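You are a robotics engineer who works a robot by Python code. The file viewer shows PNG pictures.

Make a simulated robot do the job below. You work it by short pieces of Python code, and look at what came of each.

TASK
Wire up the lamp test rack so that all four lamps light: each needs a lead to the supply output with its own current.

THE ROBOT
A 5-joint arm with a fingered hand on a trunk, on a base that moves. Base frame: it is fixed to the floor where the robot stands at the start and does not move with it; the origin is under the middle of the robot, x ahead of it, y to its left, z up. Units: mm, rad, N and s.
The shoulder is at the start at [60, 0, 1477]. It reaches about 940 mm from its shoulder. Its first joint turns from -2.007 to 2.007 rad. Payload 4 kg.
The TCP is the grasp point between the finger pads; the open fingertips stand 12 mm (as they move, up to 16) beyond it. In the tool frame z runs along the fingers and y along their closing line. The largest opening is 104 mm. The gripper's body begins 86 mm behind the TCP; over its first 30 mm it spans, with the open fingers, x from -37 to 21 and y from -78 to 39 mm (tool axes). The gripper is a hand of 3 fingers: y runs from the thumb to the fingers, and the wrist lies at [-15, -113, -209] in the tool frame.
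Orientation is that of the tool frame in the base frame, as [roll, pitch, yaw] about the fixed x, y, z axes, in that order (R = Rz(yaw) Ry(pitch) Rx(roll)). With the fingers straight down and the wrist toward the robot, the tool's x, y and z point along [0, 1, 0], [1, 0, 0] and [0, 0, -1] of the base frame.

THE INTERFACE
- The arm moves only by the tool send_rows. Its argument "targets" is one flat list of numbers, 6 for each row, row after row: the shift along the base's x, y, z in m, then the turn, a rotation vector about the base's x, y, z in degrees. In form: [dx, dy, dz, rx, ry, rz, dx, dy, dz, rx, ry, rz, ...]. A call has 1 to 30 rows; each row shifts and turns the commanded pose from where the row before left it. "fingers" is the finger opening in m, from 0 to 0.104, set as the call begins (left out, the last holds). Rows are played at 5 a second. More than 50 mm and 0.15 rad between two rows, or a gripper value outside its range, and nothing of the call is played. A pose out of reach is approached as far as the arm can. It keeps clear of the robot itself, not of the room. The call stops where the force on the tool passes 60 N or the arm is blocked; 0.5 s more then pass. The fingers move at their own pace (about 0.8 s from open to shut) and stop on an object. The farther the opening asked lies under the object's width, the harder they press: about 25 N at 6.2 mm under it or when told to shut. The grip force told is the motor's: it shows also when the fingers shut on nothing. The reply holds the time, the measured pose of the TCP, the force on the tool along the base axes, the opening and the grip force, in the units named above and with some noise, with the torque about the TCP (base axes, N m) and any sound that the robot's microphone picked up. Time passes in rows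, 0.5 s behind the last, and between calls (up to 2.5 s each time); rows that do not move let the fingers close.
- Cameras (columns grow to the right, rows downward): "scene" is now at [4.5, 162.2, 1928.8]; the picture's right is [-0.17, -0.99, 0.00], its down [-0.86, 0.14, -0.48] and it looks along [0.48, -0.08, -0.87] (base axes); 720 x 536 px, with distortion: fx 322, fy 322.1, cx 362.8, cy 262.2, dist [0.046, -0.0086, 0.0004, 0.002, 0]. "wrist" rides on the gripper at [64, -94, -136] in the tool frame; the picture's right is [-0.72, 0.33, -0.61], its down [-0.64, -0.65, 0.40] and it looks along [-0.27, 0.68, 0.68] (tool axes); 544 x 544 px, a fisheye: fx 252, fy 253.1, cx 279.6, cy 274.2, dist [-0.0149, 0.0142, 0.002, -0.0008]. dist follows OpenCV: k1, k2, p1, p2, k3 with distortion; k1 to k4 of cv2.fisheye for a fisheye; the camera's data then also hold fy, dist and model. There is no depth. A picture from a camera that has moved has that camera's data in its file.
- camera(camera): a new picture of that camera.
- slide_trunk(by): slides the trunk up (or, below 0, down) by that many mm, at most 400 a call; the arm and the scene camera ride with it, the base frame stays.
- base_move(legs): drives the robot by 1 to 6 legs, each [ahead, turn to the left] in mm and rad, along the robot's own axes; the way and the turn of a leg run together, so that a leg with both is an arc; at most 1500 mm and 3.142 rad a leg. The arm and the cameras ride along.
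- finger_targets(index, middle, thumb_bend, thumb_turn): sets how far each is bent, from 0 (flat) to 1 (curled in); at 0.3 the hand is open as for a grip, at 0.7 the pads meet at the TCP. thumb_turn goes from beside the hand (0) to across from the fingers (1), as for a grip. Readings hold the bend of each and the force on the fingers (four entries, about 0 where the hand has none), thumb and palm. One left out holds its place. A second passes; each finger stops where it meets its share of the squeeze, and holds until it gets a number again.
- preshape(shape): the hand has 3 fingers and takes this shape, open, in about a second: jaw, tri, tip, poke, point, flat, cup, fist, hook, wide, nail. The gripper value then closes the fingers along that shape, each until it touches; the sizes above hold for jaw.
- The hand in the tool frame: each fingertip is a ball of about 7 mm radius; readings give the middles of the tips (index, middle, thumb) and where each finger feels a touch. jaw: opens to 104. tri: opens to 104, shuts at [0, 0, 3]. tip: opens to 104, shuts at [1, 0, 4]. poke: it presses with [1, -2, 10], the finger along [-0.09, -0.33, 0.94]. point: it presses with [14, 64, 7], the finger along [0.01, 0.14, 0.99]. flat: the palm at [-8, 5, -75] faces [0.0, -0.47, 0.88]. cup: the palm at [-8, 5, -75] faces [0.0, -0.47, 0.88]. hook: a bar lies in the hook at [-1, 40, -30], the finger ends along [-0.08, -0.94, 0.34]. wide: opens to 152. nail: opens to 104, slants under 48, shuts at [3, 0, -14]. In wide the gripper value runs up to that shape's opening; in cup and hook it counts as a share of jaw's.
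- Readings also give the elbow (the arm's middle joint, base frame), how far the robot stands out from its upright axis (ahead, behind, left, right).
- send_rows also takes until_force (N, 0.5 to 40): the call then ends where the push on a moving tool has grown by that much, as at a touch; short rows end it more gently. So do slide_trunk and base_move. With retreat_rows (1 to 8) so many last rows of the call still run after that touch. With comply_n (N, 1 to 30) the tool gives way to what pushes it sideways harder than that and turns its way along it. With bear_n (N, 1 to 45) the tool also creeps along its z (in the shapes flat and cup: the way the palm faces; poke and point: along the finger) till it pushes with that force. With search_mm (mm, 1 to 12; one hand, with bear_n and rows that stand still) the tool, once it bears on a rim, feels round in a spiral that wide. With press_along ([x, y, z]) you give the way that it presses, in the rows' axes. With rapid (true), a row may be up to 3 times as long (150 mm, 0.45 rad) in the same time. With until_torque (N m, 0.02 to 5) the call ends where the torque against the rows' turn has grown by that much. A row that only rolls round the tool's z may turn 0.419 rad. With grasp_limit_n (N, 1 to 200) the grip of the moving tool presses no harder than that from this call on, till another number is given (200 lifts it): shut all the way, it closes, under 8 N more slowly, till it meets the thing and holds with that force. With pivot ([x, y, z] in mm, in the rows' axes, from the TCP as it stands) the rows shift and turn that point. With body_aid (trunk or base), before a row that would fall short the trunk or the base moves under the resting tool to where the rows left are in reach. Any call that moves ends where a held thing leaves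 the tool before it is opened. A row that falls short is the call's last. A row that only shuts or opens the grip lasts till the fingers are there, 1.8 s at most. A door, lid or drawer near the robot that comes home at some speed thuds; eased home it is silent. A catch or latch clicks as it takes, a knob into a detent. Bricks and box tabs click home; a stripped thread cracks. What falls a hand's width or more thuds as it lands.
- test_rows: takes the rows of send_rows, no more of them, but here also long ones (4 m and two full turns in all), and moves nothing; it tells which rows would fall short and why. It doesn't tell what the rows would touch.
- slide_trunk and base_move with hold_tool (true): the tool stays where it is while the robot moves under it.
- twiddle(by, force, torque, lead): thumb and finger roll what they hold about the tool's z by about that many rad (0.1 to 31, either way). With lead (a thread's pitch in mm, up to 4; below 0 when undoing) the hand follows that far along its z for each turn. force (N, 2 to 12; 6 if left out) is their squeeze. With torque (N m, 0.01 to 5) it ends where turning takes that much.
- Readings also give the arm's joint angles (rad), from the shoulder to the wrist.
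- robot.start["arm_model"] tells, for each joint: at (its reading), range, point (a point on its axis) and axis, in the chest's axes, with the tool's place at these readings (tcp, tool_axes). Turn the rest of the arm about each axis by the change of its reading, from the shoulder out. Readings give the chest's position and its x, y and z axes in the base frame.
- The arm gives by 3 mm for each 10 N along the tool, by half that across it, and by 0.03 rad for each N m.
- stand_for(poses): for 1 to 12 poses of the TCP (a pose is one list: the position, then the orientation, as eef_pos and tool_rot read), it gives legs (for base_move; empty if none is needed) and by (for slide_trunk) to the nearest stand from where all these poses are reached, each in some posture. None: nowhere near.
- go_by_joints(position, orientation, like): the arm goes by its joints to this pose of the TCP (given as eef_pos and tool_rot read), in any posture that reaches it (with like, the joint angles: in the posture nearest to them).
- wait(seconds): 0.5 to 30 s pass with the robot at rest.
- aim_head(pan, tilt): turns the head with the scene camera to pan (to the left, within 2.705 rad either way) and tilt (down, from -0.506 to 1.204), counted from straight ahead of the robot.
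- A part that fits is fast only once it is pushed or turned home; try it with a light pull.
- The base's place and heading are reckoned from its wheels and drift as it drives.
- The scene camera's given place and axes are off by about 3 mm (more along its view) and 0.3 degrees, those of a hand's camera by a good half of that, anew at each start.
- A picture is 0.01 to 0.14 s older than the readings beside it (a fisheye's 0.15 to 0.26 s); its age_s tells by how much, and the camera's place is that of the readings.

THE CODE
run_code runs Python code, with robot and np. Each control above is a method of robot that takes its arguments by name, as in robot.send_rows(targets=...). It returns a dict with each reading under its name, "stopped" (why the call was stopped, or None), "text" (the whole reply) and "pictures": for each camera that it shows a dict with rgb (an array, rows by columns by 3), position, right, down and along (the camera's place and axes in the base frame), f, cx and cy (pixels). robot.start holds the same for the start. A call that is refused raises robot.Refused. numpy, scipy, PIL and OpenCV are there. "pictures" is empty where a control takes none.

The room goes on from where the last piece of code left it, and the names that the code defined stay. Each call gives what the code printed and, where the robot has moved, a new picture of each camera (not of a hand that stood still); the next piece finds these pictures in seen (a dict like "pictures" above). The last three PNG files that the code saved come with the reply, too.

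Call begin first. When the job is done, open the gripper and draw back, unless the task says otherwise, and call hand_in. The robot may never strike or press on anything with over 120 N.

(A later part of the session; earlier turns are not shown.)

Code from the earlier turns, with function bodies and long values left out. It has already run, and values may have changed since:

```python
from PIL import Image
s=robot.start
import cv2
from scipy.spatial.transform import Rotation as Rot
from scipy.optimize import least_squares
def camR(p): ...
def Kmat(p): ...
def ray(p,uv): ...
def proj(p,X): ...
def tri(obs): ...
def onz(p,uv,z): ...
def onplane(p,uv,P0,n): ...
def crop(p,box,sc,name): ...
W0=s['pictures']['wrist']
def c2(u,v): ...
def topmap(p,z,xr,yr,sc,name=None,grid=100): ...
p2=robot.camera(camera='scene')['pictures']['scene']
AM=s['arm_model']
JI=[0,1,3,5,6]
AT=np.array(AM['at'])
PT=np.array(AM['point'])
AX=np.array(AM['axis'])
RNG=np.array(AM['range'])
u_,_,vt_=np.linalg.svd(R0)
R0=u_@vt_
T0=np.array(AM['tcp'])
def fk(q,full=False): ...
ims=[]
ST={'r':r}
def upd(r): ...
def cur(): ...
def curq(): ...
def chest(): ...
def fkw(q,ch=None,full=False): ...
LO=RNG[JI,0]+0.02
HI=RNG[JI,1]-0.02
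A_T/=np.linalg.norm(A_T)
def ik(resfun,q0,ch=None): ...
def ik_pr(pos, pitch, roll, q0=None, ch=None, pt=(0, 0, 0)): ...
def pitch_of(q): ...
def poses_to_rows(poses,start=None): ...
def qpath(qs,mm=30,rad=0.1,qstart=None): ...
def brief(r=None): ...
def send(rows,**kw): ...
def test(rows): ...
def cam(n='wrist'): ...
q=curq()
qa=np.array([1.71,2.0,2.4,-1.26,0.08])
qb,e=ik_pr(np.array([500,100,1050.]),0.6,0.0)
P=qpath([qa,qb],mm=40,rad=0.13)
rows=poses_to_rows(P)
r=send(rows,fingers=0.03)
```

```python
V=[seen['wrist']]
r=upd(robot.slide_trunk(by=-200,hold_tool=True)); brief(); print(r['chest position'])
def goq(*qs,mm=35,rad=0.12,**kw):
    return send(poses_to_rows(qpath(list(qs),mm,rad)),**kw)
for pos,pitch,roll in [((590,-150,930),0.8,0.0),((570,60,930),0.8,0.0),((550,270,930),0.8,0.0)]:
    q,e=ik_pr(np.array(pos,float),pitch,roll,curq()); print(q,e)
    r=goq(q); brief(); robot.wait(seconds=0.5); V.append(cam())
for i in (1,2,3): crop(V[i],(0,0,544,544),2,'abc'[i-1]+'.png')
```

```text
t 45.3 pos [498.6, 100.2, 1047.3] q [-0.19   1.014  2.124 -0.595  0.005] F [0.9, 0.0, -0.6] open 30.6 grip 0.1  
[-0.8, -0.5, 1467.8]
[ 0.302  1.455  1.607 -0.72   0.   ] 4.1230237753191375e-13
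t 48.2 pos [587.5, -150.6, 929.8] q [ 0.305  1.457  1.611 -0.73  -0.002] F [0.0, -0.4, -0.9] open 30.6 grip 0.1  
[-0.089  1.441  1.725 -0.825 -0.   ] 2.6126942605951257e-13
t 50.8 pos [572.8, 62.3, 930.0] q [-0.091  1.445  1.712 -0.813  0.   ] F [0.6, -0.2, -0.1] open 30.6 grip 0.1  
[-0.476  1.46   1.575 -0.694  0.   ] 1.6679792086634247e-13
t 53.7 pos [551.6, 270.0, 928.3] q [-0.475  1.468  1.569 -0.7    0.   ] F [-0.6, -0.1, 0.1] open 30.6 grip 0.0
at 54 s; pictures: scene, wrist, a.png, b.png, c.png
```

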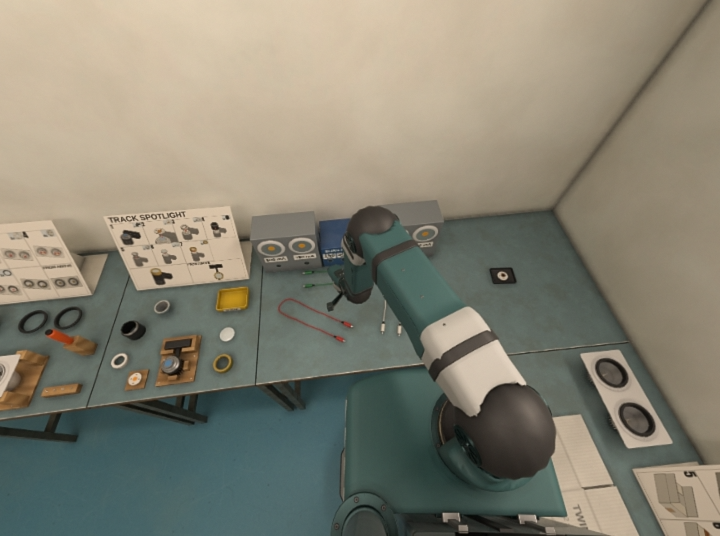

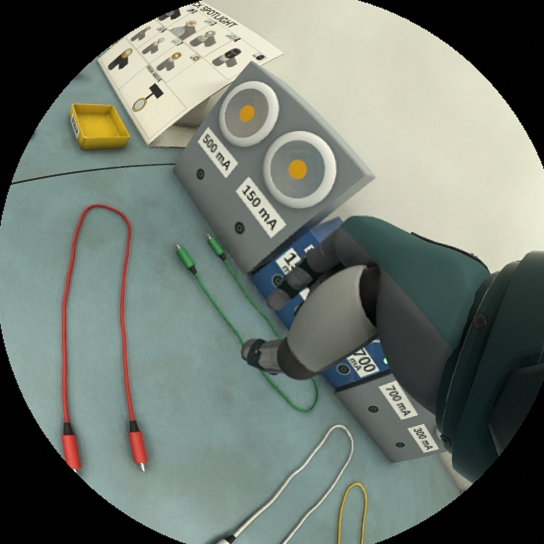

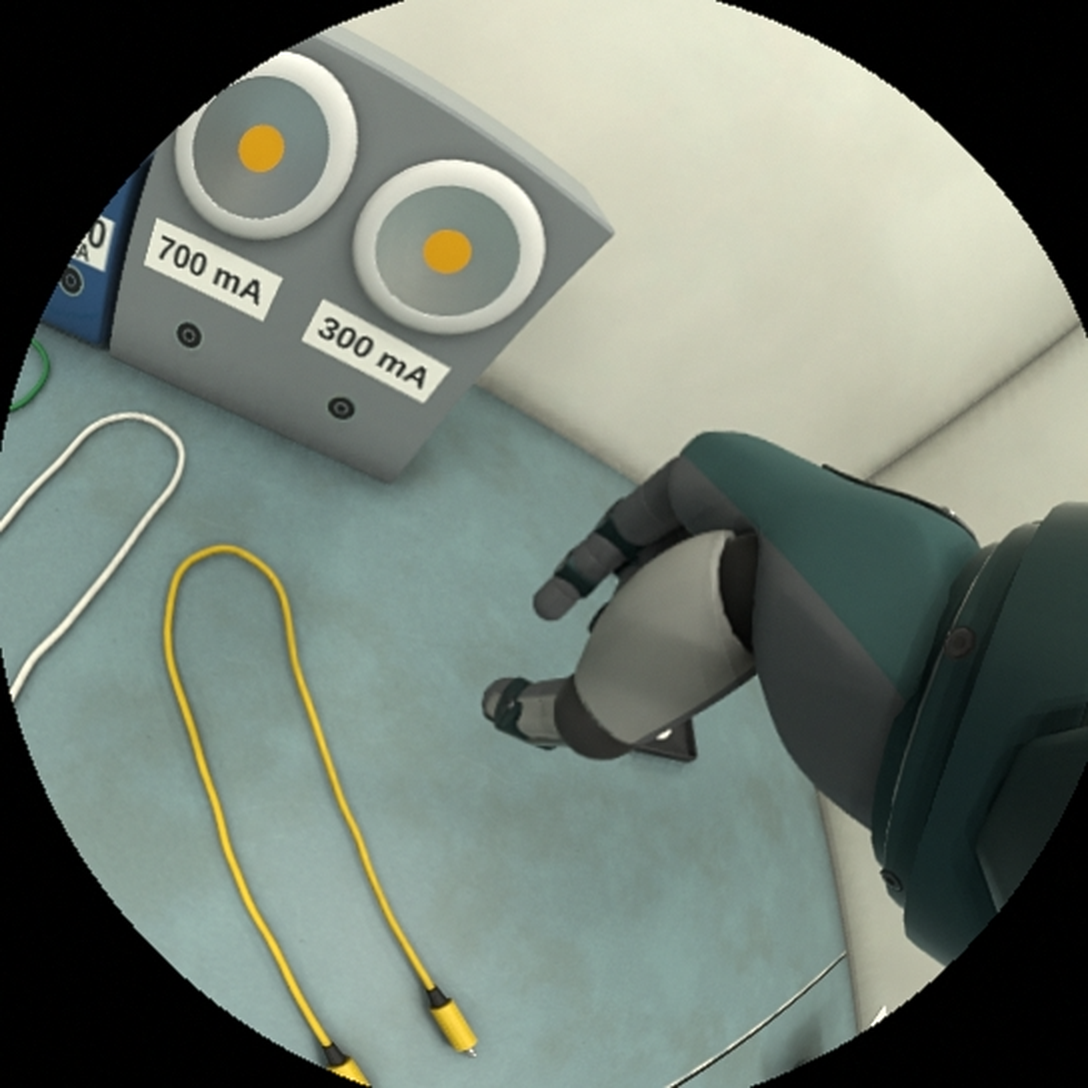

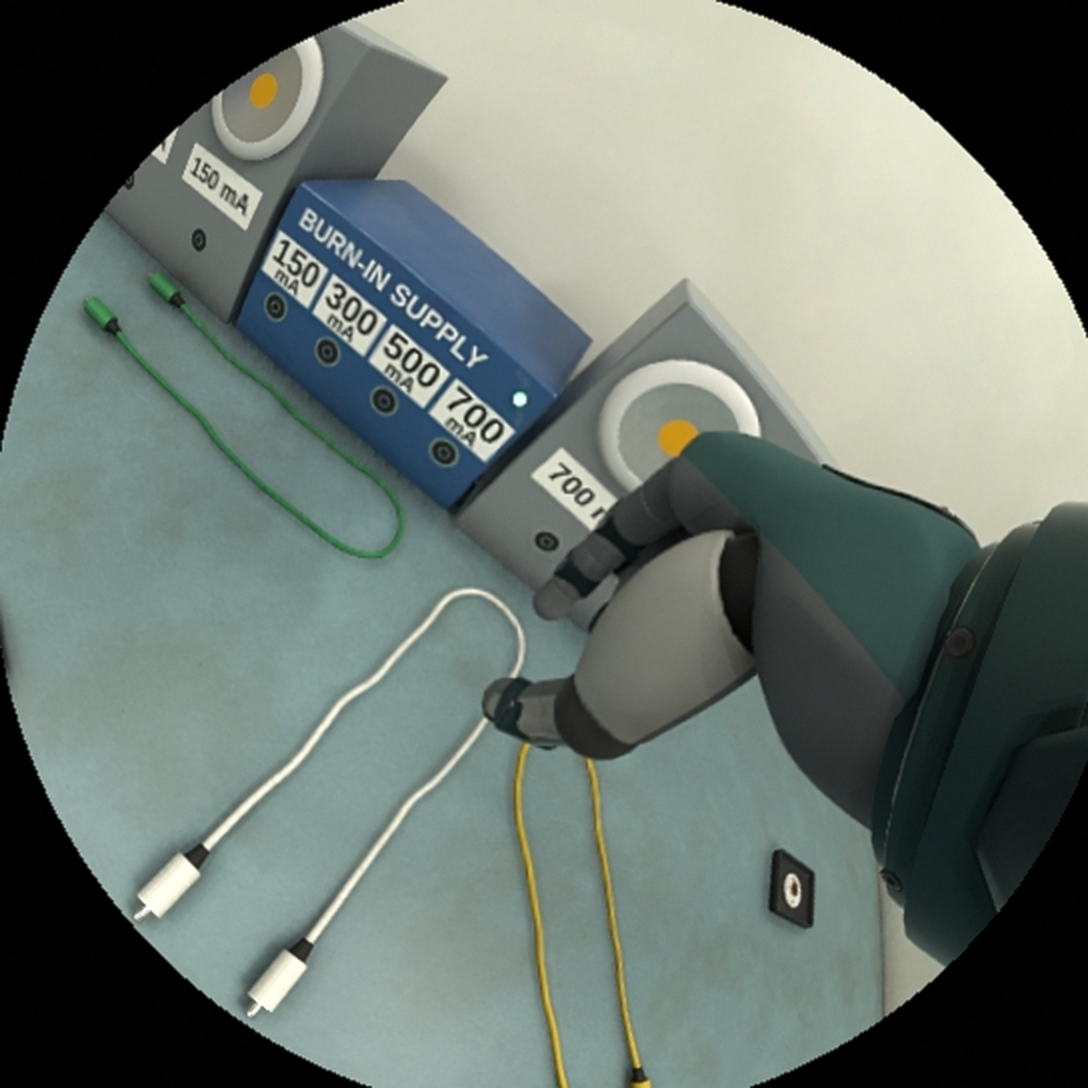

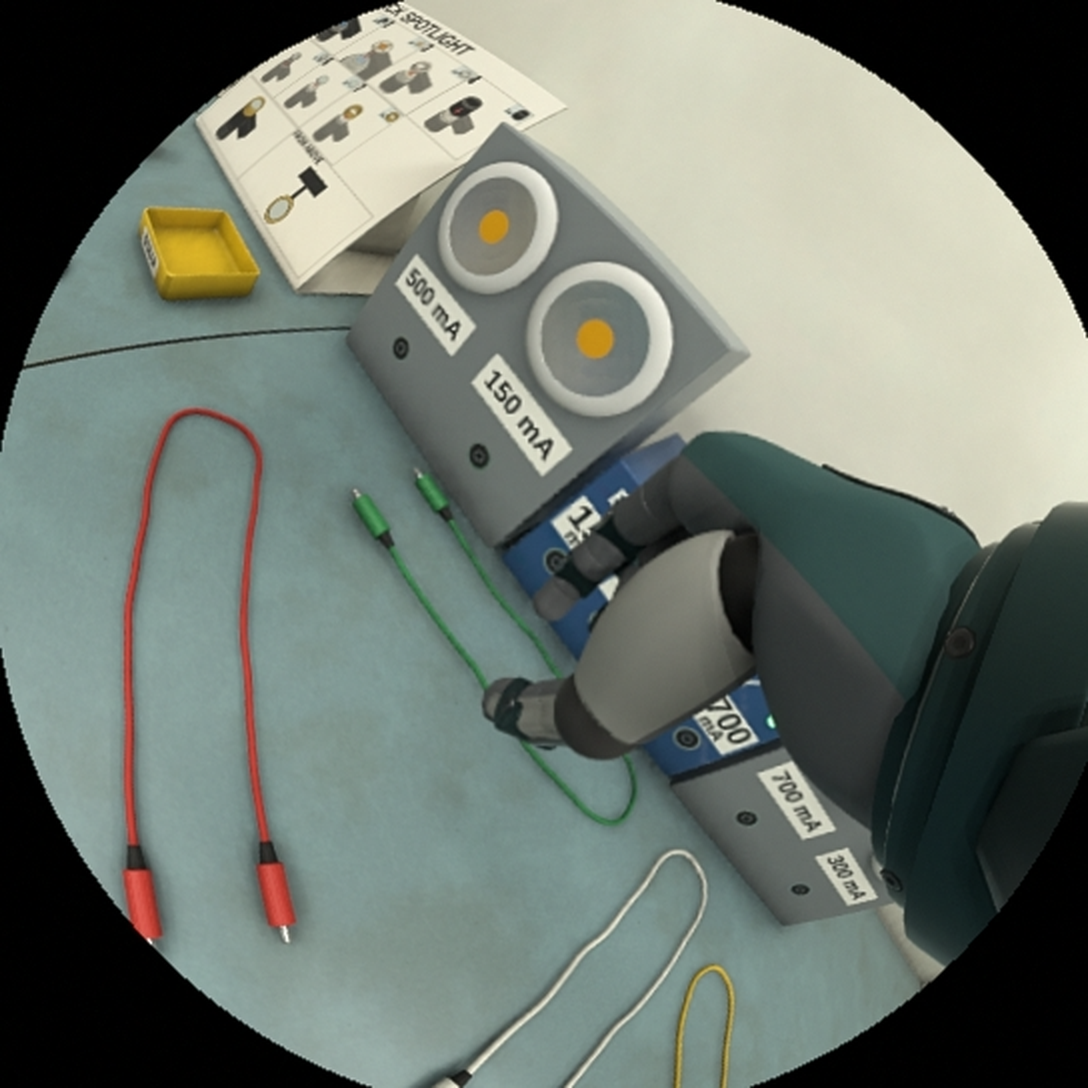

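```python
def h(u,v): return (u/2-0.25,v/2-0.25)
OBS={
'L500':[(V[0],(129.5,123)),(V[2],h(128,181)),(V[3],h(401,348))],
'L150':[(V[0],(160.5,154)),(V[2],h(199,240)),(V[3],h(479,456))],
'S150':[(V[0],(192,185.5)),(V[2],h(276,306)),(V[3],h(555,561))],
'S300':[(V[0],(211,204.5)),(V[2],h(328,351))],
'S500':[(V[0],(231,225)),(V[2],h(385,400))],
'S700':[(V[0],(252,245)),(V[1],h(72,281)),(V[2],h(444,452)),(V[3],h(686,738))],
'L700':[(V[1],h(189,334)),(V[2],h(546,541)),(V[3],h(746,818))],
'L300':[(V[1],h(341,407)),(V[3],h(800,889))],
'boxLtopR':[(V[0],(222,92)),(V[2],h(340,45)),(V[3],h(731,357))],
'boxLtopRback':[(V[0],(258,91)),(V[2],h(447,77)),(V[3],h(750,353))],
'boxLbotR':[(V[2],h(228,321)),(V[3],h(495,547))],
'boxRbotR':[(V[1],h(392,482)),(V[3],h(783,925))],
'boxRbotL':[(V[1],h(109,354)),(V[2],h(455,517)),(V[3],h(670,786))],
'supTopL':[(V[0],(199,145)),(V[2],h(300,182))],
'g1':[(V[0],(147.5,172)),(V[2],h(163,287)),(V[3],h(431,493))],
'g2':[(V[0],(124,184)),(V[2],h(99,312)),(V[3],h(370,516))],
'r1':[(V[0],(97,304)),(V[3],h(277,895)),(W0,(106,123))],
'r2':[(V[0],(58.5,313)),(V[3],h(143,903)),(W0,(122,148))],
'w1':[(V[0],(149,378.5)),(V[2],h(168,884)),(W0,(151,55))],
'w2':[(V[0],(175.5,411)),(V[2],h(278,982)),(W0,(176,28))],
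}
PTS={}
for k,o in OBS.items():
    PTS[k],e=tri(o); print(k,PTS[k],e)
```

```text
L500 [686.471 518.915 842.456] [[-0.0, 1.2], [0.9, -0.7], [-0.6, -1.1]]
L150 [697.203 406.045 844.864] [[0.2, 1.5], [0.1, -0.5], [-0.1, -1.6]]
S150 [709.269 313.031 843.661] [[-0.0, 1.1], [-0.1, -0.1], [0.4, -1.4]]
S300 [726.19  265.011 834.675] [[0.4, 0.0], [-0.6, 0.0]]
S500 [730.998 208.488 835.86 ] [[0.8, 0.1], [-1.0, -0.1]]
S700 [727.972 150.645 844.313] [[0.7, 1.9], [-1.0, 0.7], [0.1, -0.6], [0.2, -2.1]]
L700 [735.827  56.369 846.098] [[-1.1, 1.9], [0.8, -0.0], [0.6, -1.0]]
L300 [747.78  -52.205 847.251] [[-0.6, 1.5], [0.8, -0.7]]
boxLtopR [ 687.017  345.022 1025.235] [[-4.5, 6.4], [8.9, -3.3], [-1.9, -6.0]]
boxLtopRback [ 809.572  362.429 1025.546] [[0.2, 0.9], [0.2, -0.2], [-0.2, -0.9]]
boxLbotR [701.575 346.122 807.517] [[0.1, -0.2], [-0.2, 0.1]]
boxRbotR [ 757.436 -110.517  803.417] [[-0.7, 1.9], [1.0, -1.0]]
boxRbotL [730.757 112.097 804.756] [[-0.8, 0.5], [0.1, 1.6], [0.9, -1.5]]
supTopL [705.137 340.741 928.162] [[0.4, -0.0], [-0.5, 0.0]]
g1 [672.472 401.881 809.067] [[-0.3, 1.0], [0.3, -0.1], [0.3, -1.2]]
g2 [613.33  395.836 808.805] [[-0.1, 1.7], [0.2, -0.4], [0.3, -2.0]]
r1 [452.693 236.171 808.589] [[0.4, 3.3], [0.5, -1.1], [-1.9, 1.5]]
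r2 [398.173 261.386 809.919] [[1.1, 3.0], [-0.1, -0.1], [-2.0, 1.9]]
w1 [440.164 107.828 811.296] [[1.2, 3.0], [0.4, -0.3], [-2.1, 1.9]]
w2 [431.921  48.451 810.941] [[1.2, 2.8], [0.4, -0.6], [-1.9, 1.8]]
at 54 s; pictures: none, as the robot has not moved
```

```python
topmap(W0,0,(-700,1000),(-900,1300),0.5,'a.png')
topmap(p2,0,(-900,1000),(-300,1800),0.5,'b.png')
topmap(W0,790,(-500,600),(-500,700),0.8,'c.png')
q,e=ik_pr(np.array([480,150,1130.]),0.6,0,curq()); r=goq(q); brief()
r=upd(robot.slide_trunk(by=-180)); print(r['text'])
```

```text
t 56.9 pos [479.5, 148.1, 1132.2] q [-0.307  0.744  2.269 -0.471 -0.007] F [-0.3, 0.1, 0.4] open 30.6 grip 0.0  
time_s: 59.7
eef_pos: [477.5, 148.5, 953.1]
tool_rot: [-3.098, 0.003, 1.885]
contact_force: [0.7, 0.1, 0.7]
torque: [-0.02, 0.01, -0.02]
opening: 30.6
finger_force: 0.1
shape: tip
bend: [0.58, 0.93, 0.58, 1.0]
finger forces: [0.1, 0.1, 0.0, 0.0, 0.1, 0.1]
fingertips: [[-0.3, 21.6, 3.3], [-8.9, -4.1, -46.7], [0.1, -22.6, 2.8]]
joint angles: [-0.309, 0.74, 0.0, 2.271, 0.0, -0.469, -0.005]
elbow: [304.7, 76.3, 1514.3]
trunk travel left (down, up): [-802.0, 188.0]
robot x, y, heading: [0.5, 1.4, 0.0]
stands out: [529.0, 286.0, 326.0, 326.0]
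chest position: [0.8, 0.5, 1289.0]
chest axes: [[1.0, 0.0, -0.0001], [0.0, 1.0, -0.0001], [0.0001, 0.0001, 1.0]]
head pan, tilt: [0.0, 1.0]
at 60 s; pictures: scene, wrist, a.png, b.png, c.png
```

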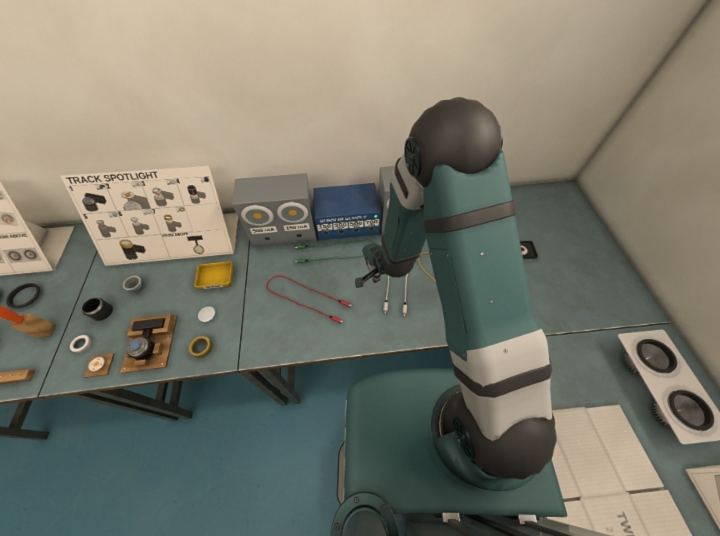

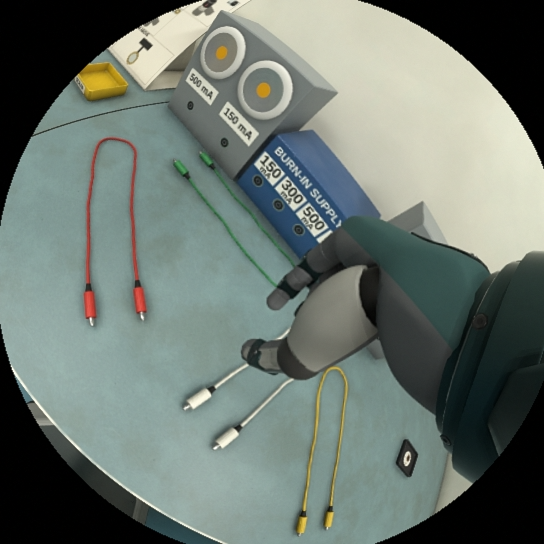

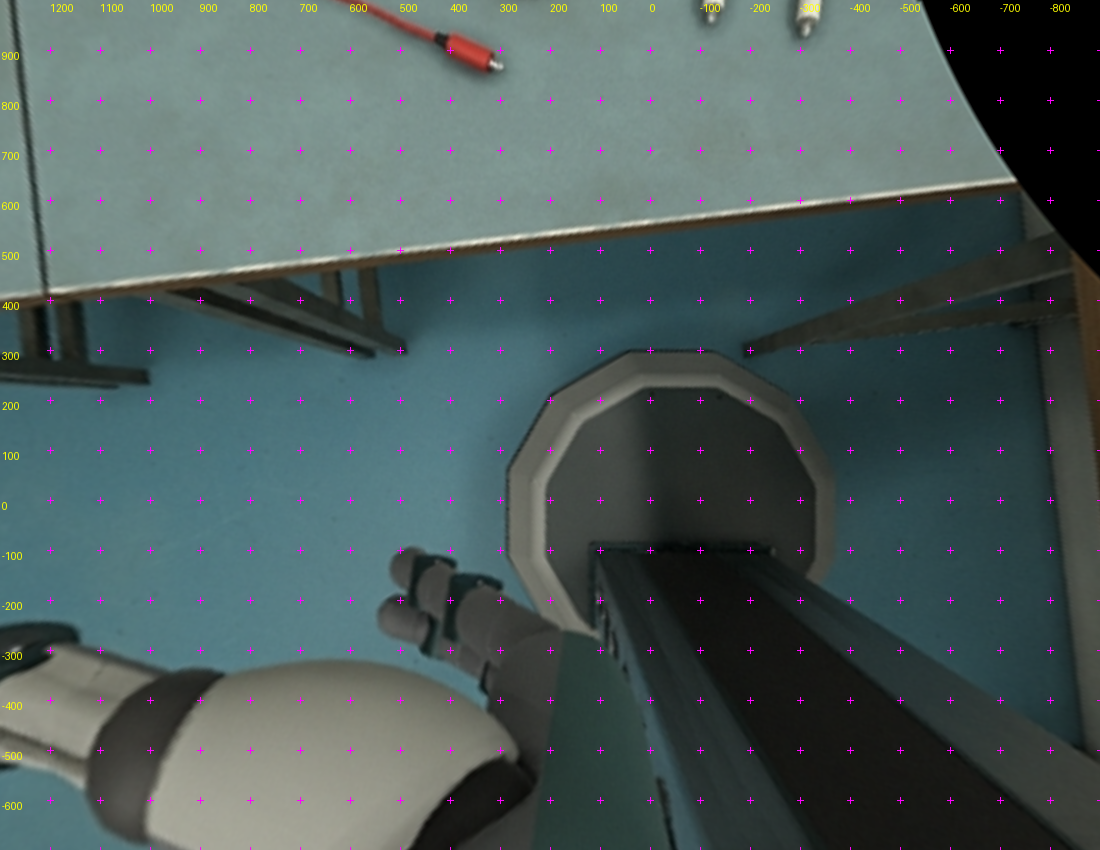

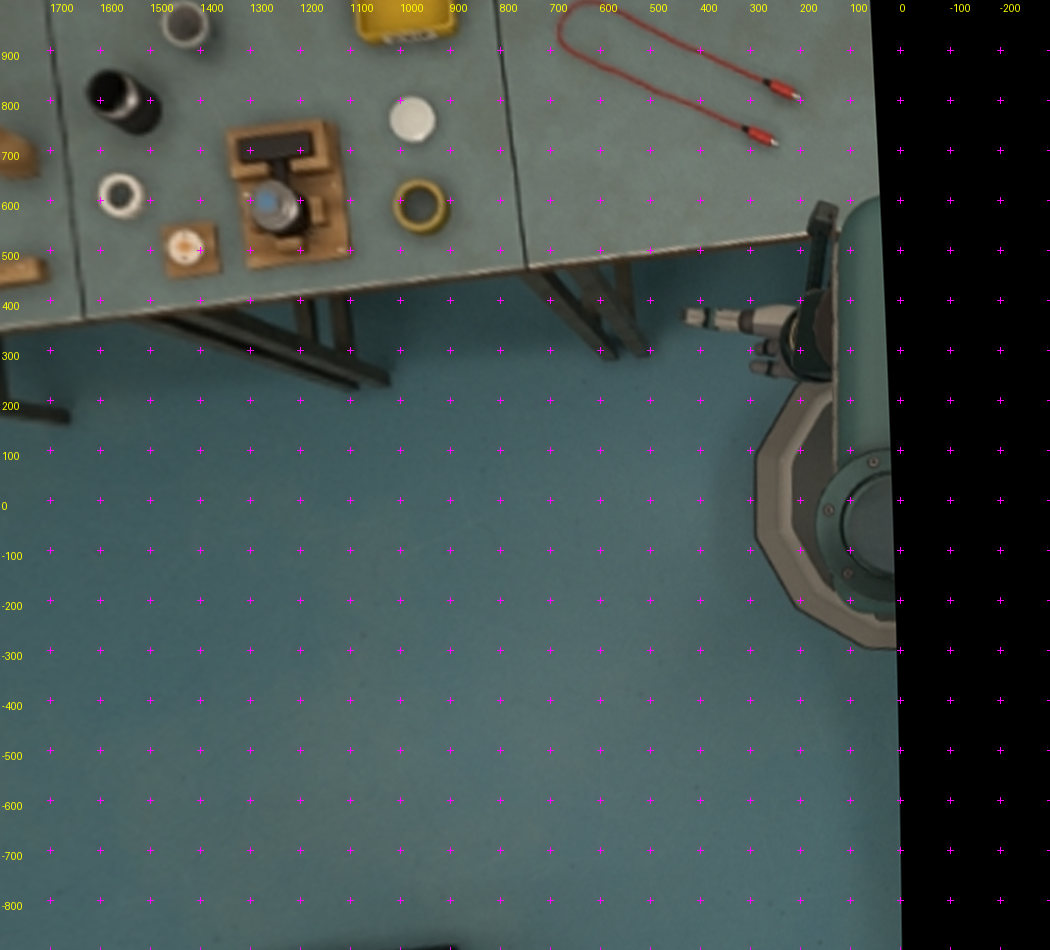

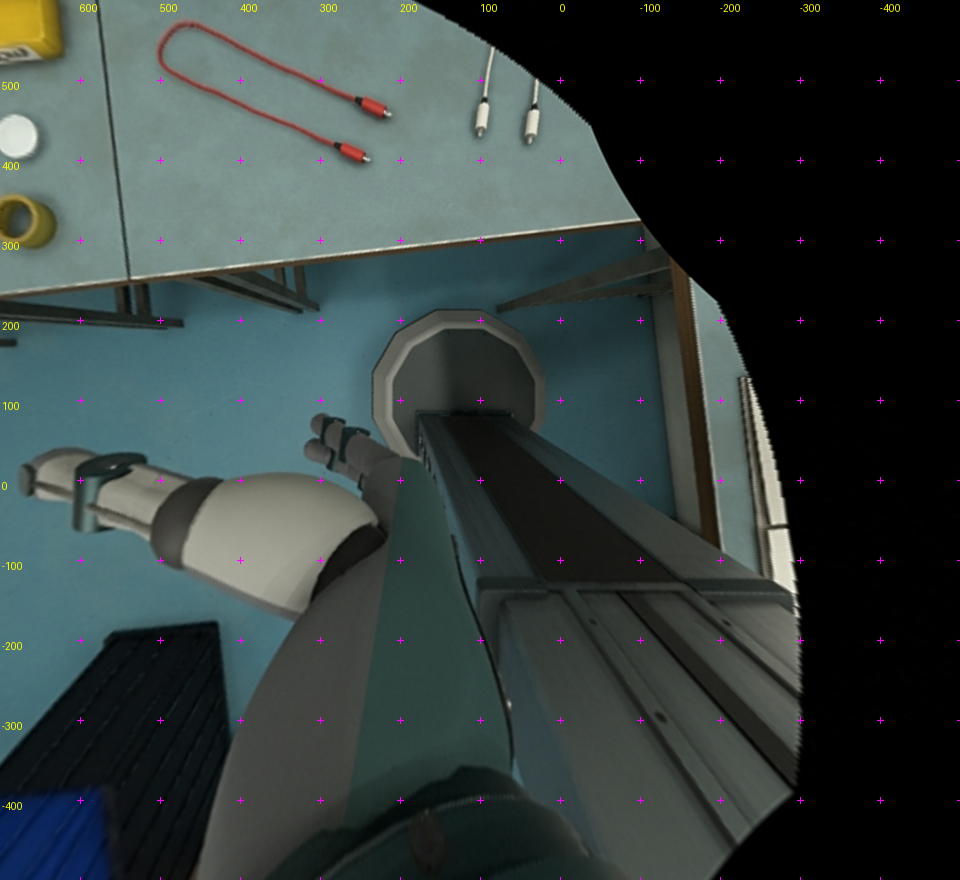

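```python
def snap(w=0.5):
    r=upd(robot.wait(seconds=w)); p=cam(); p['tcp'],p['R']=cur(); p['q']=curq(); p['tips']=np.array(r['fingertips']); return p
CV=[snap()]
for pos,pitch,roll in [((570,200,900),0.7,-0.9),((590,20,900),0.7,-1.4),((600,-100,900),0.9,-0.6),((590,60,900),0.6,0.7),((570,250,900),0.6,1.2),((560,330,900),0.9,0.5),((590,150,880),1.0,0.0)]:
    q,e=ik_pr(np.array(pos,float),pitch,roll,curq())
    r=goq(q); brief(); CV.append(snap())
Image.fromarray(np.vstack([np.hstack([p['rgb'] for p in CV[:2]]),np.hstack([p['rgb'] for p in CV[2:4]])])).save('a.png')
Image.fromarray(np.vstack([np.hstack([p['rgb'] for p in CV[4:6]]),np.hstack([p['rgb'] for p in CV[6:8]])])).save('b.png')
for p in CV: print(p['R'].T@(p['position']-p['tcp']),Rot.from_matrix(p['R'].T@camR(p)).as_rotvec(degrees=True),fkw(p['q'])[0]-p['tcp'])
```

```text
t 62.4 pos [570.6, 199.4, 899.7] q [-0.405  1.007  1.909 -0.476 -0.888] F [-0.4, -0.5, 0.3] open 30.6 grip 0.0  
t 65.0 pos [592.4, 20.5, 898.6] q [-0.098  1.005  1.988 -0.55  -1.403] F [-0.2, -0.6, -1.1] open 30.6 grip 0.0  
t 67.8 pos [598.8, -100.5, 900.5] q [ 0.171  1.051  1.984 -0.792 -0.606] F [0.4, 0.1, -0.3] open 30.6 grip 0.0  
t 70.9 pos [591.0, 60.4, 902.1] q [-0.049  0.986  1.943 -0.384  0.702] F [-0.5, -0.3, -0.5] open 30.6 grip 0.1  
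t 72.9 pos [571.6, 251.7, 899.7] q [-0.391  1.038  1.859 -0.36   1.206] F [-0.5, -0.5, 0.4] open 30.6 grip 0.0  
t 76.0 pos [557.2, 329.2, 898.6] q [-0.532  1.117  1.833 -0.709  0.503] F [-0.1, -0.3, 0.1] open 30.6 grip 0.1  
t 78.1 pos [589.2, 149.5, 878.4] q [-0.248  1.164  1.957 -0.983 -0.002] F [-0.2, -0.3, -0.6] open 30.6 grip 0.0  
[  65.705  -93.509 -135.956] [-38.902  47.899 134.562] [-0.947  1.301 -0.053]
[  62.245  -92.044 -135.412] [-38.776  47.712 134.251] [ 0.299  0.066 -0.715]
[  63.696  -93.356 -137.314] [-38.695  48.027 134.374] [-0.685  0.05   1.593]
[  65.139  -92.831 -135.469] [-38.935  47.935 134.349] [-0.055 -1.17  -0.506]
[  64.631  -95.118 -135.009] [-38.734  48.123 134.409] [-0.9   -0.005 -0.401]
[  65.978  -94.605 -135.658] [-38.832  47.82  134.366] [-0.706  0.708  1.255]
[  63.639  -93.206 -135.749] [-38.888  48.022 134.303] [-0.029 -0.989 -0.756]
[  64.577  -92.199 -135.574] [-38.788  47.912 134.413] [-0.068  0.577 -0.332]
at 79 s; pictures: scene, wrist, a.png, b.png
```

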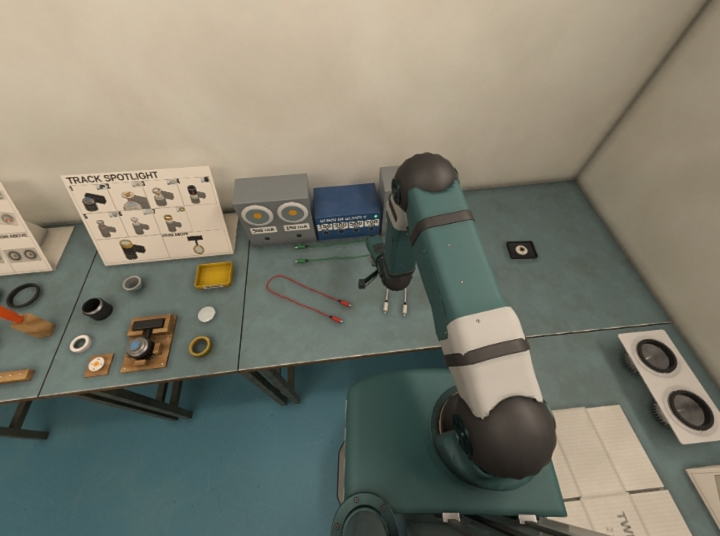

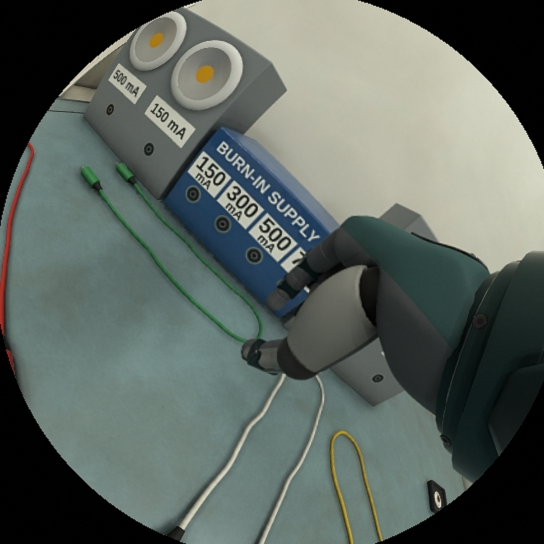

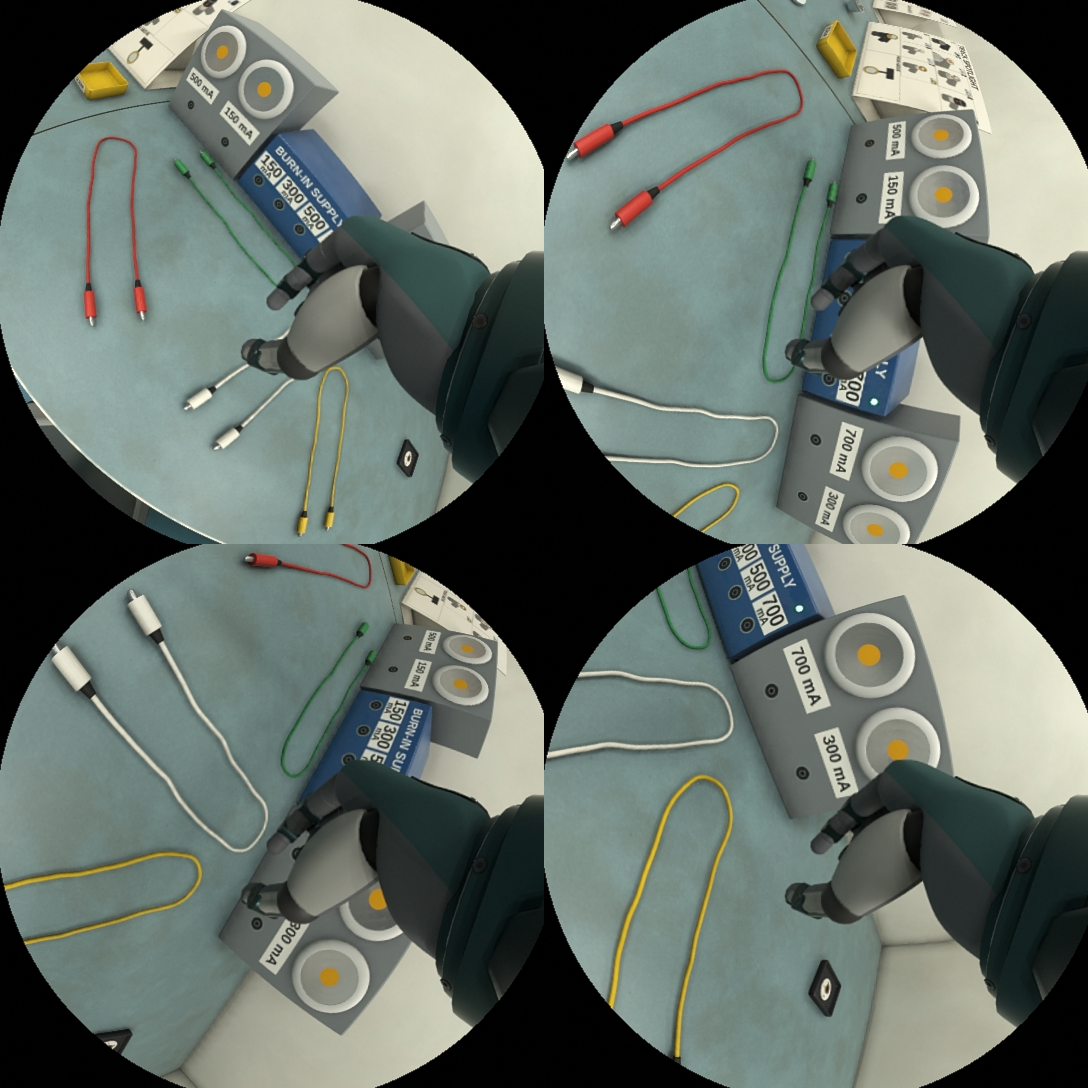

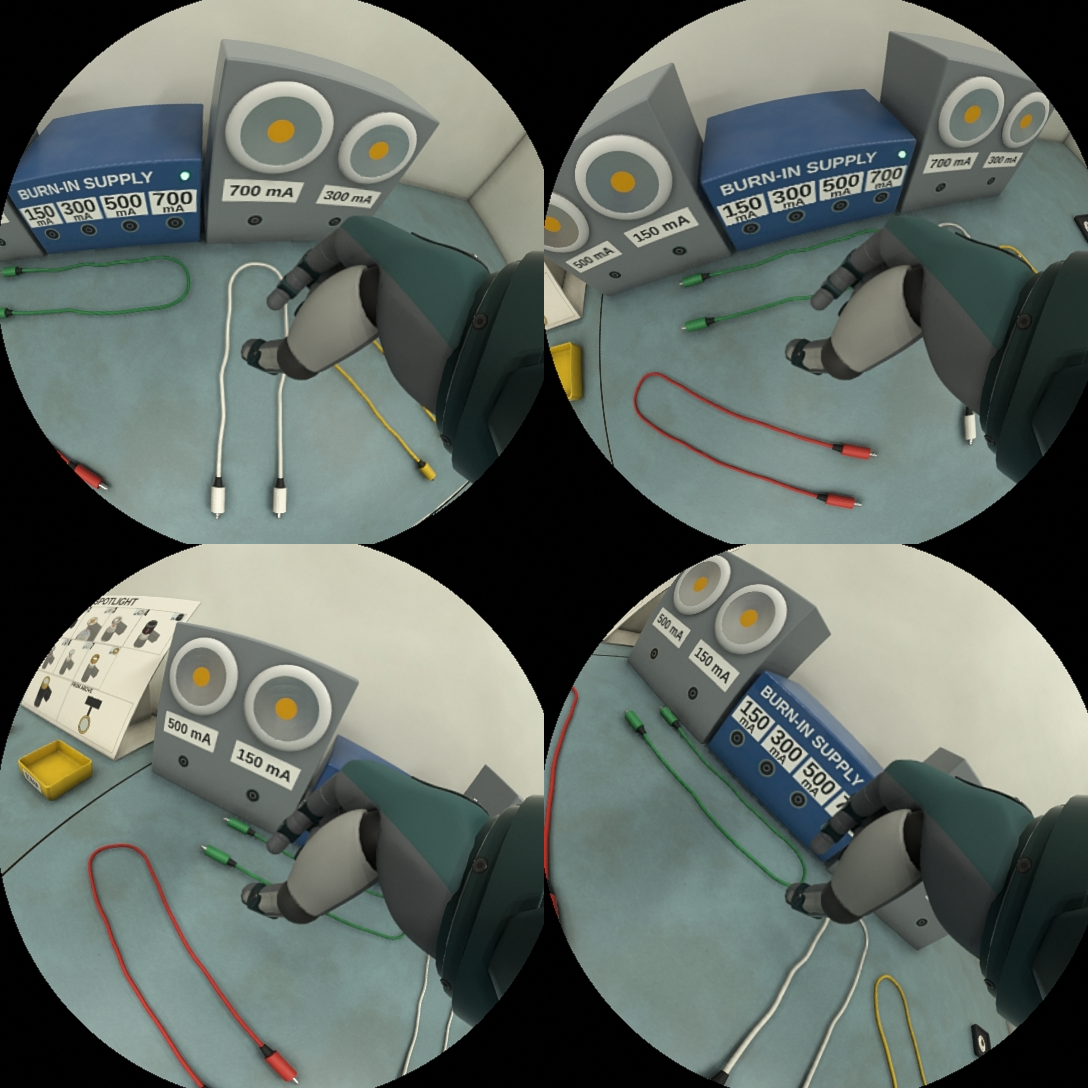

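```python
from scipy import ndimage as ndi
NRM=np.array([np.cos(0.118),np.sin(0.118),0]); LEFT=np.array([-NRM[1],NRM[0],0]); UP=np.array([0,0,1.])
def rect(p,C,e1,e2,half,res):
    a=np.arange(-half,half+1e-6,res); A,B=np.meshgrid(a,a)
    X=C+A.reshape(-1,1)*e1+B.reshape(-1,1)*e2
    uv=proj(p,X).astype(np.float32)
    return cv2.remap(p['rgb'],uv[:,0].reshape(A.shape),uv[:,1].reshape(A.shape),cv2.INTER_CUBIC),a
HM=np.zeros((544,544),np.uint8)
cv2.fillPoly(HM,[np.array([(235,345),(262,290),(340,210),(380,210),(544,245),(544,544),(450,480),(420,405),(370,350),(300,386),(245,372)])],1)
def visible(p,X):
    uv=proj(p,X)[0]; u,v=int(uv[0]),int(uv[1])
    if not(6<u<538 and 6<v<538) or np.hypot(u-279,v-274)>272: return False
    return not HM[v-5:v+6,u-5:u+6].any()
def det_socket(p,C,half=16):
    im,a=rect(p,C,-LEFT,-UP,half+9,0.25); g=im.astype(np.float32)@np.array([.2,.3,.5],np.float32)
    k=np.arange(-8.5,8.6,0.25); rr=np.hypot(*np.meshgrid(k,k)); T=np.clip((rr-6.0)/1.0,0,1).astype(np.float32)
    T[rr>8.5]=1
    m=cv2.matchTemplate(g,T,cv2.TM_CCOEFF_NORMED); m=cv2.GaussianBlur(m,(0,0),2)
    iy,ix=np.unravel_index(m.argmax(),m.shape); o=len(k)//2
    X=C-LEFT*a[ix+o]-UP*a[iy+o]
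    return proj(p,X)[0],m.max(),X
def det_lamp(p,C):
    uv=proj(p,C)[0]; im=p['rgb'].astype(float); w=np.clip((im[...,0]-im[...,2]-60)/40,0,1)
    yy,xx=np.mgrid[:544,:544]; w=w*(np.hypot(xx-uv[0],yy-uv[1])<22)
    if w.sum()<20: return None
    return np.array([(w*xx).sum(),(w*yy).sum()])/w.sum()
SK=['L500','L150','S150','S300','S500','S700','L700','L300']
PTS['S300']=PTS['S150']+(PTS['S700']-PTS['S150'])/3; PTS['S500']=PTS['S150']+(PTS['S700']-PTS['S150'])*2/3
PTS['c500'],_=tri([(CV[0],(222,51)),(CV[6],(201,677-544))]); PTS['c150'],_=tri([(CV[0],(264,89)),(CV[6],(286,709-544))])
PTS['c700'],_=tri([(CV[1],(899-544,470)),(CV[4],(281,131))]); PTS['c300'],_=tri([(CV[1],(875-544,530)),(CV[4],(379,151))])
CK=['c500','c150','c700','c300']
ALLV=CV+V[1:]
obs=[]; tiles=[]
for i,p in enumerate(ALLV):
    row=[]
    for k in SK:
        t=np.zeros((97,97,3),np.uint8)
        if visible(p,PTS[k]):
            uv,sc,X=det_socket(p,PTS[k],7)
            if sc>0.5: obs.append((i,k,uv)); t,_=rect(p,X,-LEFT,-UP,12,0.25); t[48,48]=(255,0,0)
        row.append(t)
    tiles.append(np.hstack(row))
    for k in CK:
        if visible(p,PTS[k]) and visible(p,PTS[k]-15*UP) and visible(p,PTS[k]+15*LEFT) and visible(p,PTS[k]-15*LEFT):
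            uv=det_lamp(p,PTS[k])
            if uv is not None: obs.append((i,k,uv))
Image.fromarray(np.vstack(tiles)).save('a.png')
def corr(p,m):
    R=camR(p); q=dict(p); q['position']=p['position']+R@m[:3]; R2=R@Rot.from_rotvec(m[3:6]).as_matrix()
    q['right'],q['down'],q['along']=R2.T; return q
KS=SK+CK
def resid(x,pv=False):
    m=x[:6]; X=x[6:6+36].reshape(-1,3); ps=[corr(p,m) for p in ALLV]
    out=[proj(ps[i],X[KS.index(k)])[0]-uv for i,k,uv in obs]
    return np.r_[np.ravel(out),m[:3]/4,m[3:]/0.008]
x0=np.r_[np.zeros(6),np.ravel([PTS[k] for k in KS])]
so=least_squares(resid,x0,loss='soft_l1',x_scale=np.r_[1,1,1,.005,.005,.005,np.ones(36)])
print(len(obs),'rms',np.sqrt(np.mean(so.fun[:-6]**2)),'mount',so.x[:3],np.degrees(so.x[3:6]))
for k,X in zip(KS,so.x[6:].reshape(-1,3)): print(k,X,X@NRM,X@LEFT)
e=so.fun[:-6].reshape(-1,2)
for i in range(len(ALLV)): print(i,np.mean([ee for ee,o in zip(e,obs) if o[0]==i],0),np.std([ee for ee,o in zip(e,obs) if o[0]==i],0))
```

```text
38 rms 0.5395640164283865 mount [ 1.912  2.63  -0.368] [-0.061  0.045 -0.054]
L500 [676.558 502.312 846.56 ] 730.9884470807292 419.1699406448723
L150 [696.332 400.128 842.79 ] 738.5955280727841 315.3686413254463
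S150 [707.149 308.952 842.634] 738.6034140362957 223.55310163961573
S300 [716.808 268.298 858.531] 743.4089835542186 182.04505750096178
S500 [727.087 201.398 837.368] 745.7411820992708 114.3997017220193
S700 [728.854 125.428 826.394] 738.551641621604 38.75024395151038
L700 [734.712  53.608 843.342] 735.9139782771007 -33.259832438162846
L300 [745.737 -55.128 847.778] 734.0615146381839 -142.53717443141633
c500 [678.681 506.349 966.591] 733.5719944058586 422.92962915203213
c150 [691.695 398.478 966.194] 733.7960373159008 314.27651114749574
c700 [734.042  53.534 965.916] 735.2398377761917 -33.25474978933652
c300 [746.705 -55.412 965.962] 734.9892355946773 -142.93371117605784
0 [-0.058 -0.146] [0.273 0.428]
1 [-0.066 -0.348] [0.178 0.292]
2 [0.16  0.425] [0.283 0.426]
3 [0.78 0.23] [0. 0.]
4 [-0.028 -0.15 ] [0.068 0.007]
5 [ 0.212 -0.151] [0.237 0.161]
6 [0.204 0.163] [0.077 0.051]
7 [-0.294 -0.212] [0.574 0.311]
8 [-0.451  0.614] [0.184 0.079]
numpy/_core/fromnumeric.py:3860: RuntimeWarning: Mean of empty slice.
  return _methods._mean(a, axis=axis, dtype=dtype,
numpy/_core/_methods.py:144: RuntimeWarning: invalid value encountered in scalar divide
  ret = ret.dtype.type(ret / rcount)
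numpy/_core/_methods.py:222: RuntimeWarning: Degrees of freedom <= 0 for slice
  ret = _var(a, axis=axis, dtype=dtype, out=out, ddof=ddof,
numpy/_core/_methods.py:180: RuntimeWarning: invalid value encountered in divide
  arrmean = um.true_divide(arrmean, div, out=arrmean,
numpy/_core/_methods.py:214: RuntimeWarning: invalid value encountered in scalar divide
  ret = ret.dtype.type(ret / rcount)
9 nan nan
10 [-0.12   0.434] [0.321 1.314]
at 79 s; pictures: a.png
```

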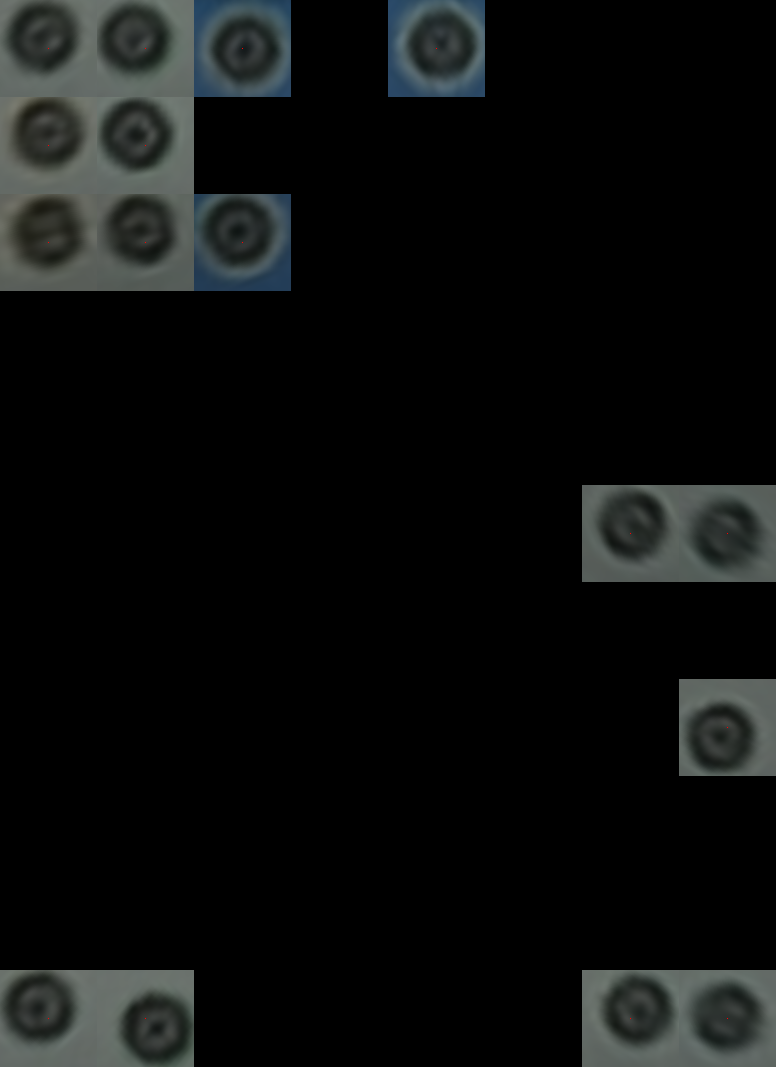

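```python
MNT=so.x[:6].copy()
for k,X in zip(KS,so.x[6:].reshape(-1,3)):
    if k[0]=='c': PTS[k]=X
for k,v in zip(SK,[423,314,223,168,113,58,-33,-143]): PTS[k]=738*NRM+v*LEFT+843*UP
def det_socket(p,C,half=16):
    im,a=rect(p,C,-LEFT,-UP,half+11,0.25); g=im.astype(np.float32)@np.array([.2,.3,.5],np.float32)
    k=np.arange(-11,11.1,0.25); rr=np.hypot(*np.meshgrid(k,k))
    T=(np.clip((rr-7.7)/1.6,0,1)+0.45*np.exp(-((rr-3.5)/1.3)**2)).astype(np.float32)
    m=cv2.matchTemplate(g,T,cv2.TM_CCOEFF_NORMED); m=cv2.GaussianBlur(m,(0,0),1)
    iy,ix=np.unravel_index(m.argmax(),m.shape); o=len(k)//2
    X=C-LEFT*a[ix+o]-UP*a[iy+o]
    return proj(p,X)[0],m.max(),X
obs=[]; tiles=[]
for i,p0 in enumerate(ALLV):
    row=[]; p=corr(p0,MNT)
    for k in SK:
        t=np.zeros((97,97,3),np.uint8)
        if visible(p,PTS[k]):
            uv,sc,X=det_socket(p,PTS[k],9)
            if sc>0.7: obs.append((i,k,uv)); t,_=rect(p,X,-LEFT,-UP,12,0.25); t[48,48]=(255,0,0)
        row.append(t)
    tiles.append(np.hstack(row))
    for k in CK:
        if visible(p,PTS[k]) and visible(p,PTS[k]-15*UP) and visible(p,PTS[k]+15*LEFT) and visible(p,PTS[k]-15*LEFT):
            uv=det_lamp(p,PTS[k])
            if uv is not None: obs.append((i,k,uv))
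Image.fromarray(np.vstack(tiles)).save('a.png')
x0=np.r_[MNT,np.ravel([PTS[k] for k in KS])]
so=least_squares(resid,x0,loss='soft_l1',x_scale=np.r_[1,1,1,.005,.005,.005,np.ones(36)])
print(len(obs),'rms',np.sqrt(np.mean(so.fun[:-6]**2)),'mount',so.x[:3],np.degrees(so.x[3:6]))
for k,X in zip(KS,so.x[6:].reshape(-1,3)): print(k,X,round(X@NRM,1),round(X@LEFT,1))
e=so.fun[:-6].reshape(-1,2)
for i in range(len(ALLV)): print(i,np.mean([ee for ee,o in zip(e,obs) if o[0]==i],0),np.std([ee for ee,o in zip(e,obs) if o[0]==i],0))
```

```text
73 rms 0.27159887358426565 mount [1.609 2.742 0.836] [ 0.014  0.015 -0.075]
L500 [680.585 508.399 845.824] 735.7 424.7
L150 [693.482 399.762 845.629] 735.7 315.3
S150 [704.887 307.348 845.067] 736.2 222.2
S300 [711.469 254.034 844.854] 736.4 168.5
S500 [717.686 200.432 844.923] 736.3 114.5
S700 [724.212 147.067 844.701] 736.5 60.8
L700 [735.107  53.856 845.265] 736.3 -33.1
L300 [748.14  -54.838 845.433] 736.5 -142.5
c500 [679.909 507.663 965.49 ] 734.9 424.1
c150 [692.422 399.045 965.334] 734.6 314.8
c700 [735.107  53.677 964.912] 736.3 -33.2
c300 [747.958 -55.422 964.892] 736.2 -143.1
0 [ 0.093 -0.123] [0.119 0.089]
1 [-0.147 -0.187] [0.081 0.258]
2 [0.119 0.361] [0.228 0.166]
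3 [0.451 0.125] [0.183 0.063]
4 [ 0.057 -0.026] [0.134 0.149]
5 [ 0.066 -0.113] [0.16 0.17]
6 [0.026 0.433] [0.067 0.065]
7 [-0.012 -0.15 ] [0.197 0.137]
8 [-0.544  0.659] [0.129 0.065]
9 [-0.052 -0.156] [0.092 0.113]
10 [-0.179 -0.211] [0.092 0.197]
at 79 s; pictures: a.png
```

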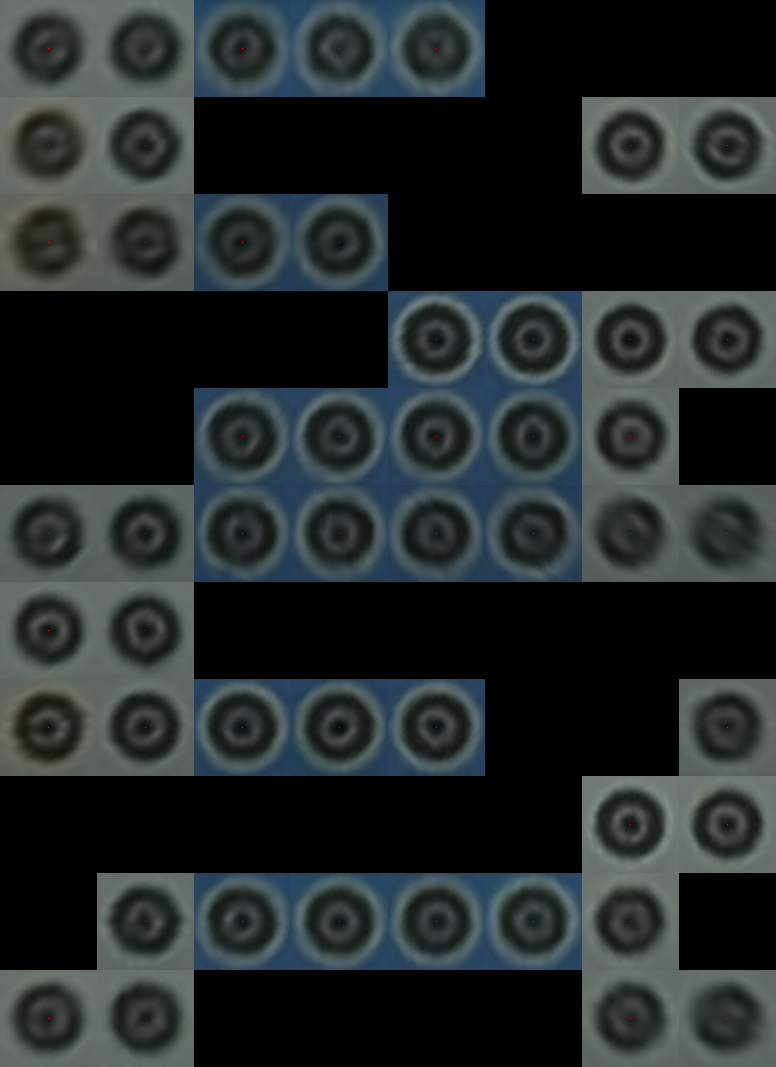

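```python
MNT=so.x[:6].copy()
for k,X in zip(KS,so.x[6:].reshape(-1,3)): PTS[k]=X
ang=0.118+0.0016
NRM=np.array([np.cos(ang),np.sin(ang),0]); LEFT=np.array([-NRM[1],NRM[0],0])
print([round(PTS[k]@NRM,1) for k in SK])
# nominal camera in tool frame
CAMT=np.mean([p['R'].T@(p['position']-p['tcp']) for p in CV],0); CAMR=Rot.from_matrix(np.array([p['R'].T@camR(p) for p in CV])).mean().as_matrix(); print(CAMT)
def snap(w=0.5):
    if w: upd(robot.wait(seconds=w))
    r=ST['r']; p=cam(); R=camR(p)@CAMR.T; t=p['position']-R@CAMT
    p=corr(p,MNT); p['tcp'],p['R']=t,R; p['q']=curq(); p['tips']=np.array(r['fingertips']); return p
C=[corr(p,MNT) for p in CV]
ims=[topmap(C[i],808,(370,490),(200,320),4,grid=20) for i in (0,1,5,6)]
Image.fromarray(np.vstack([np.hstack(ims[:2]),np.hstack(ims[2:])])).save('a.png')
ims=[topmap(C[i],808,(380,500),(10,130),4,grid=20) for i in (0,2,4)]+[topmap(corr(V[2],MNT),808,(380,500),(10,130),4,grid=20)]
Image.fromarray(np.vstack([np.hstack(ims[:2]),np.hstack(ims[2:])])).save('b.png')
```

```text
[np.float64(736.4), np.float64(736.2), np.float64(736.5), np.float64(736.7), np.float64(736.5), np.float64(736.6), np.float64(736.3), np.float64(736.3)]
[  64.451  -93.359 -135.768]
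at 79 s; pictures: a.png, b.png
```

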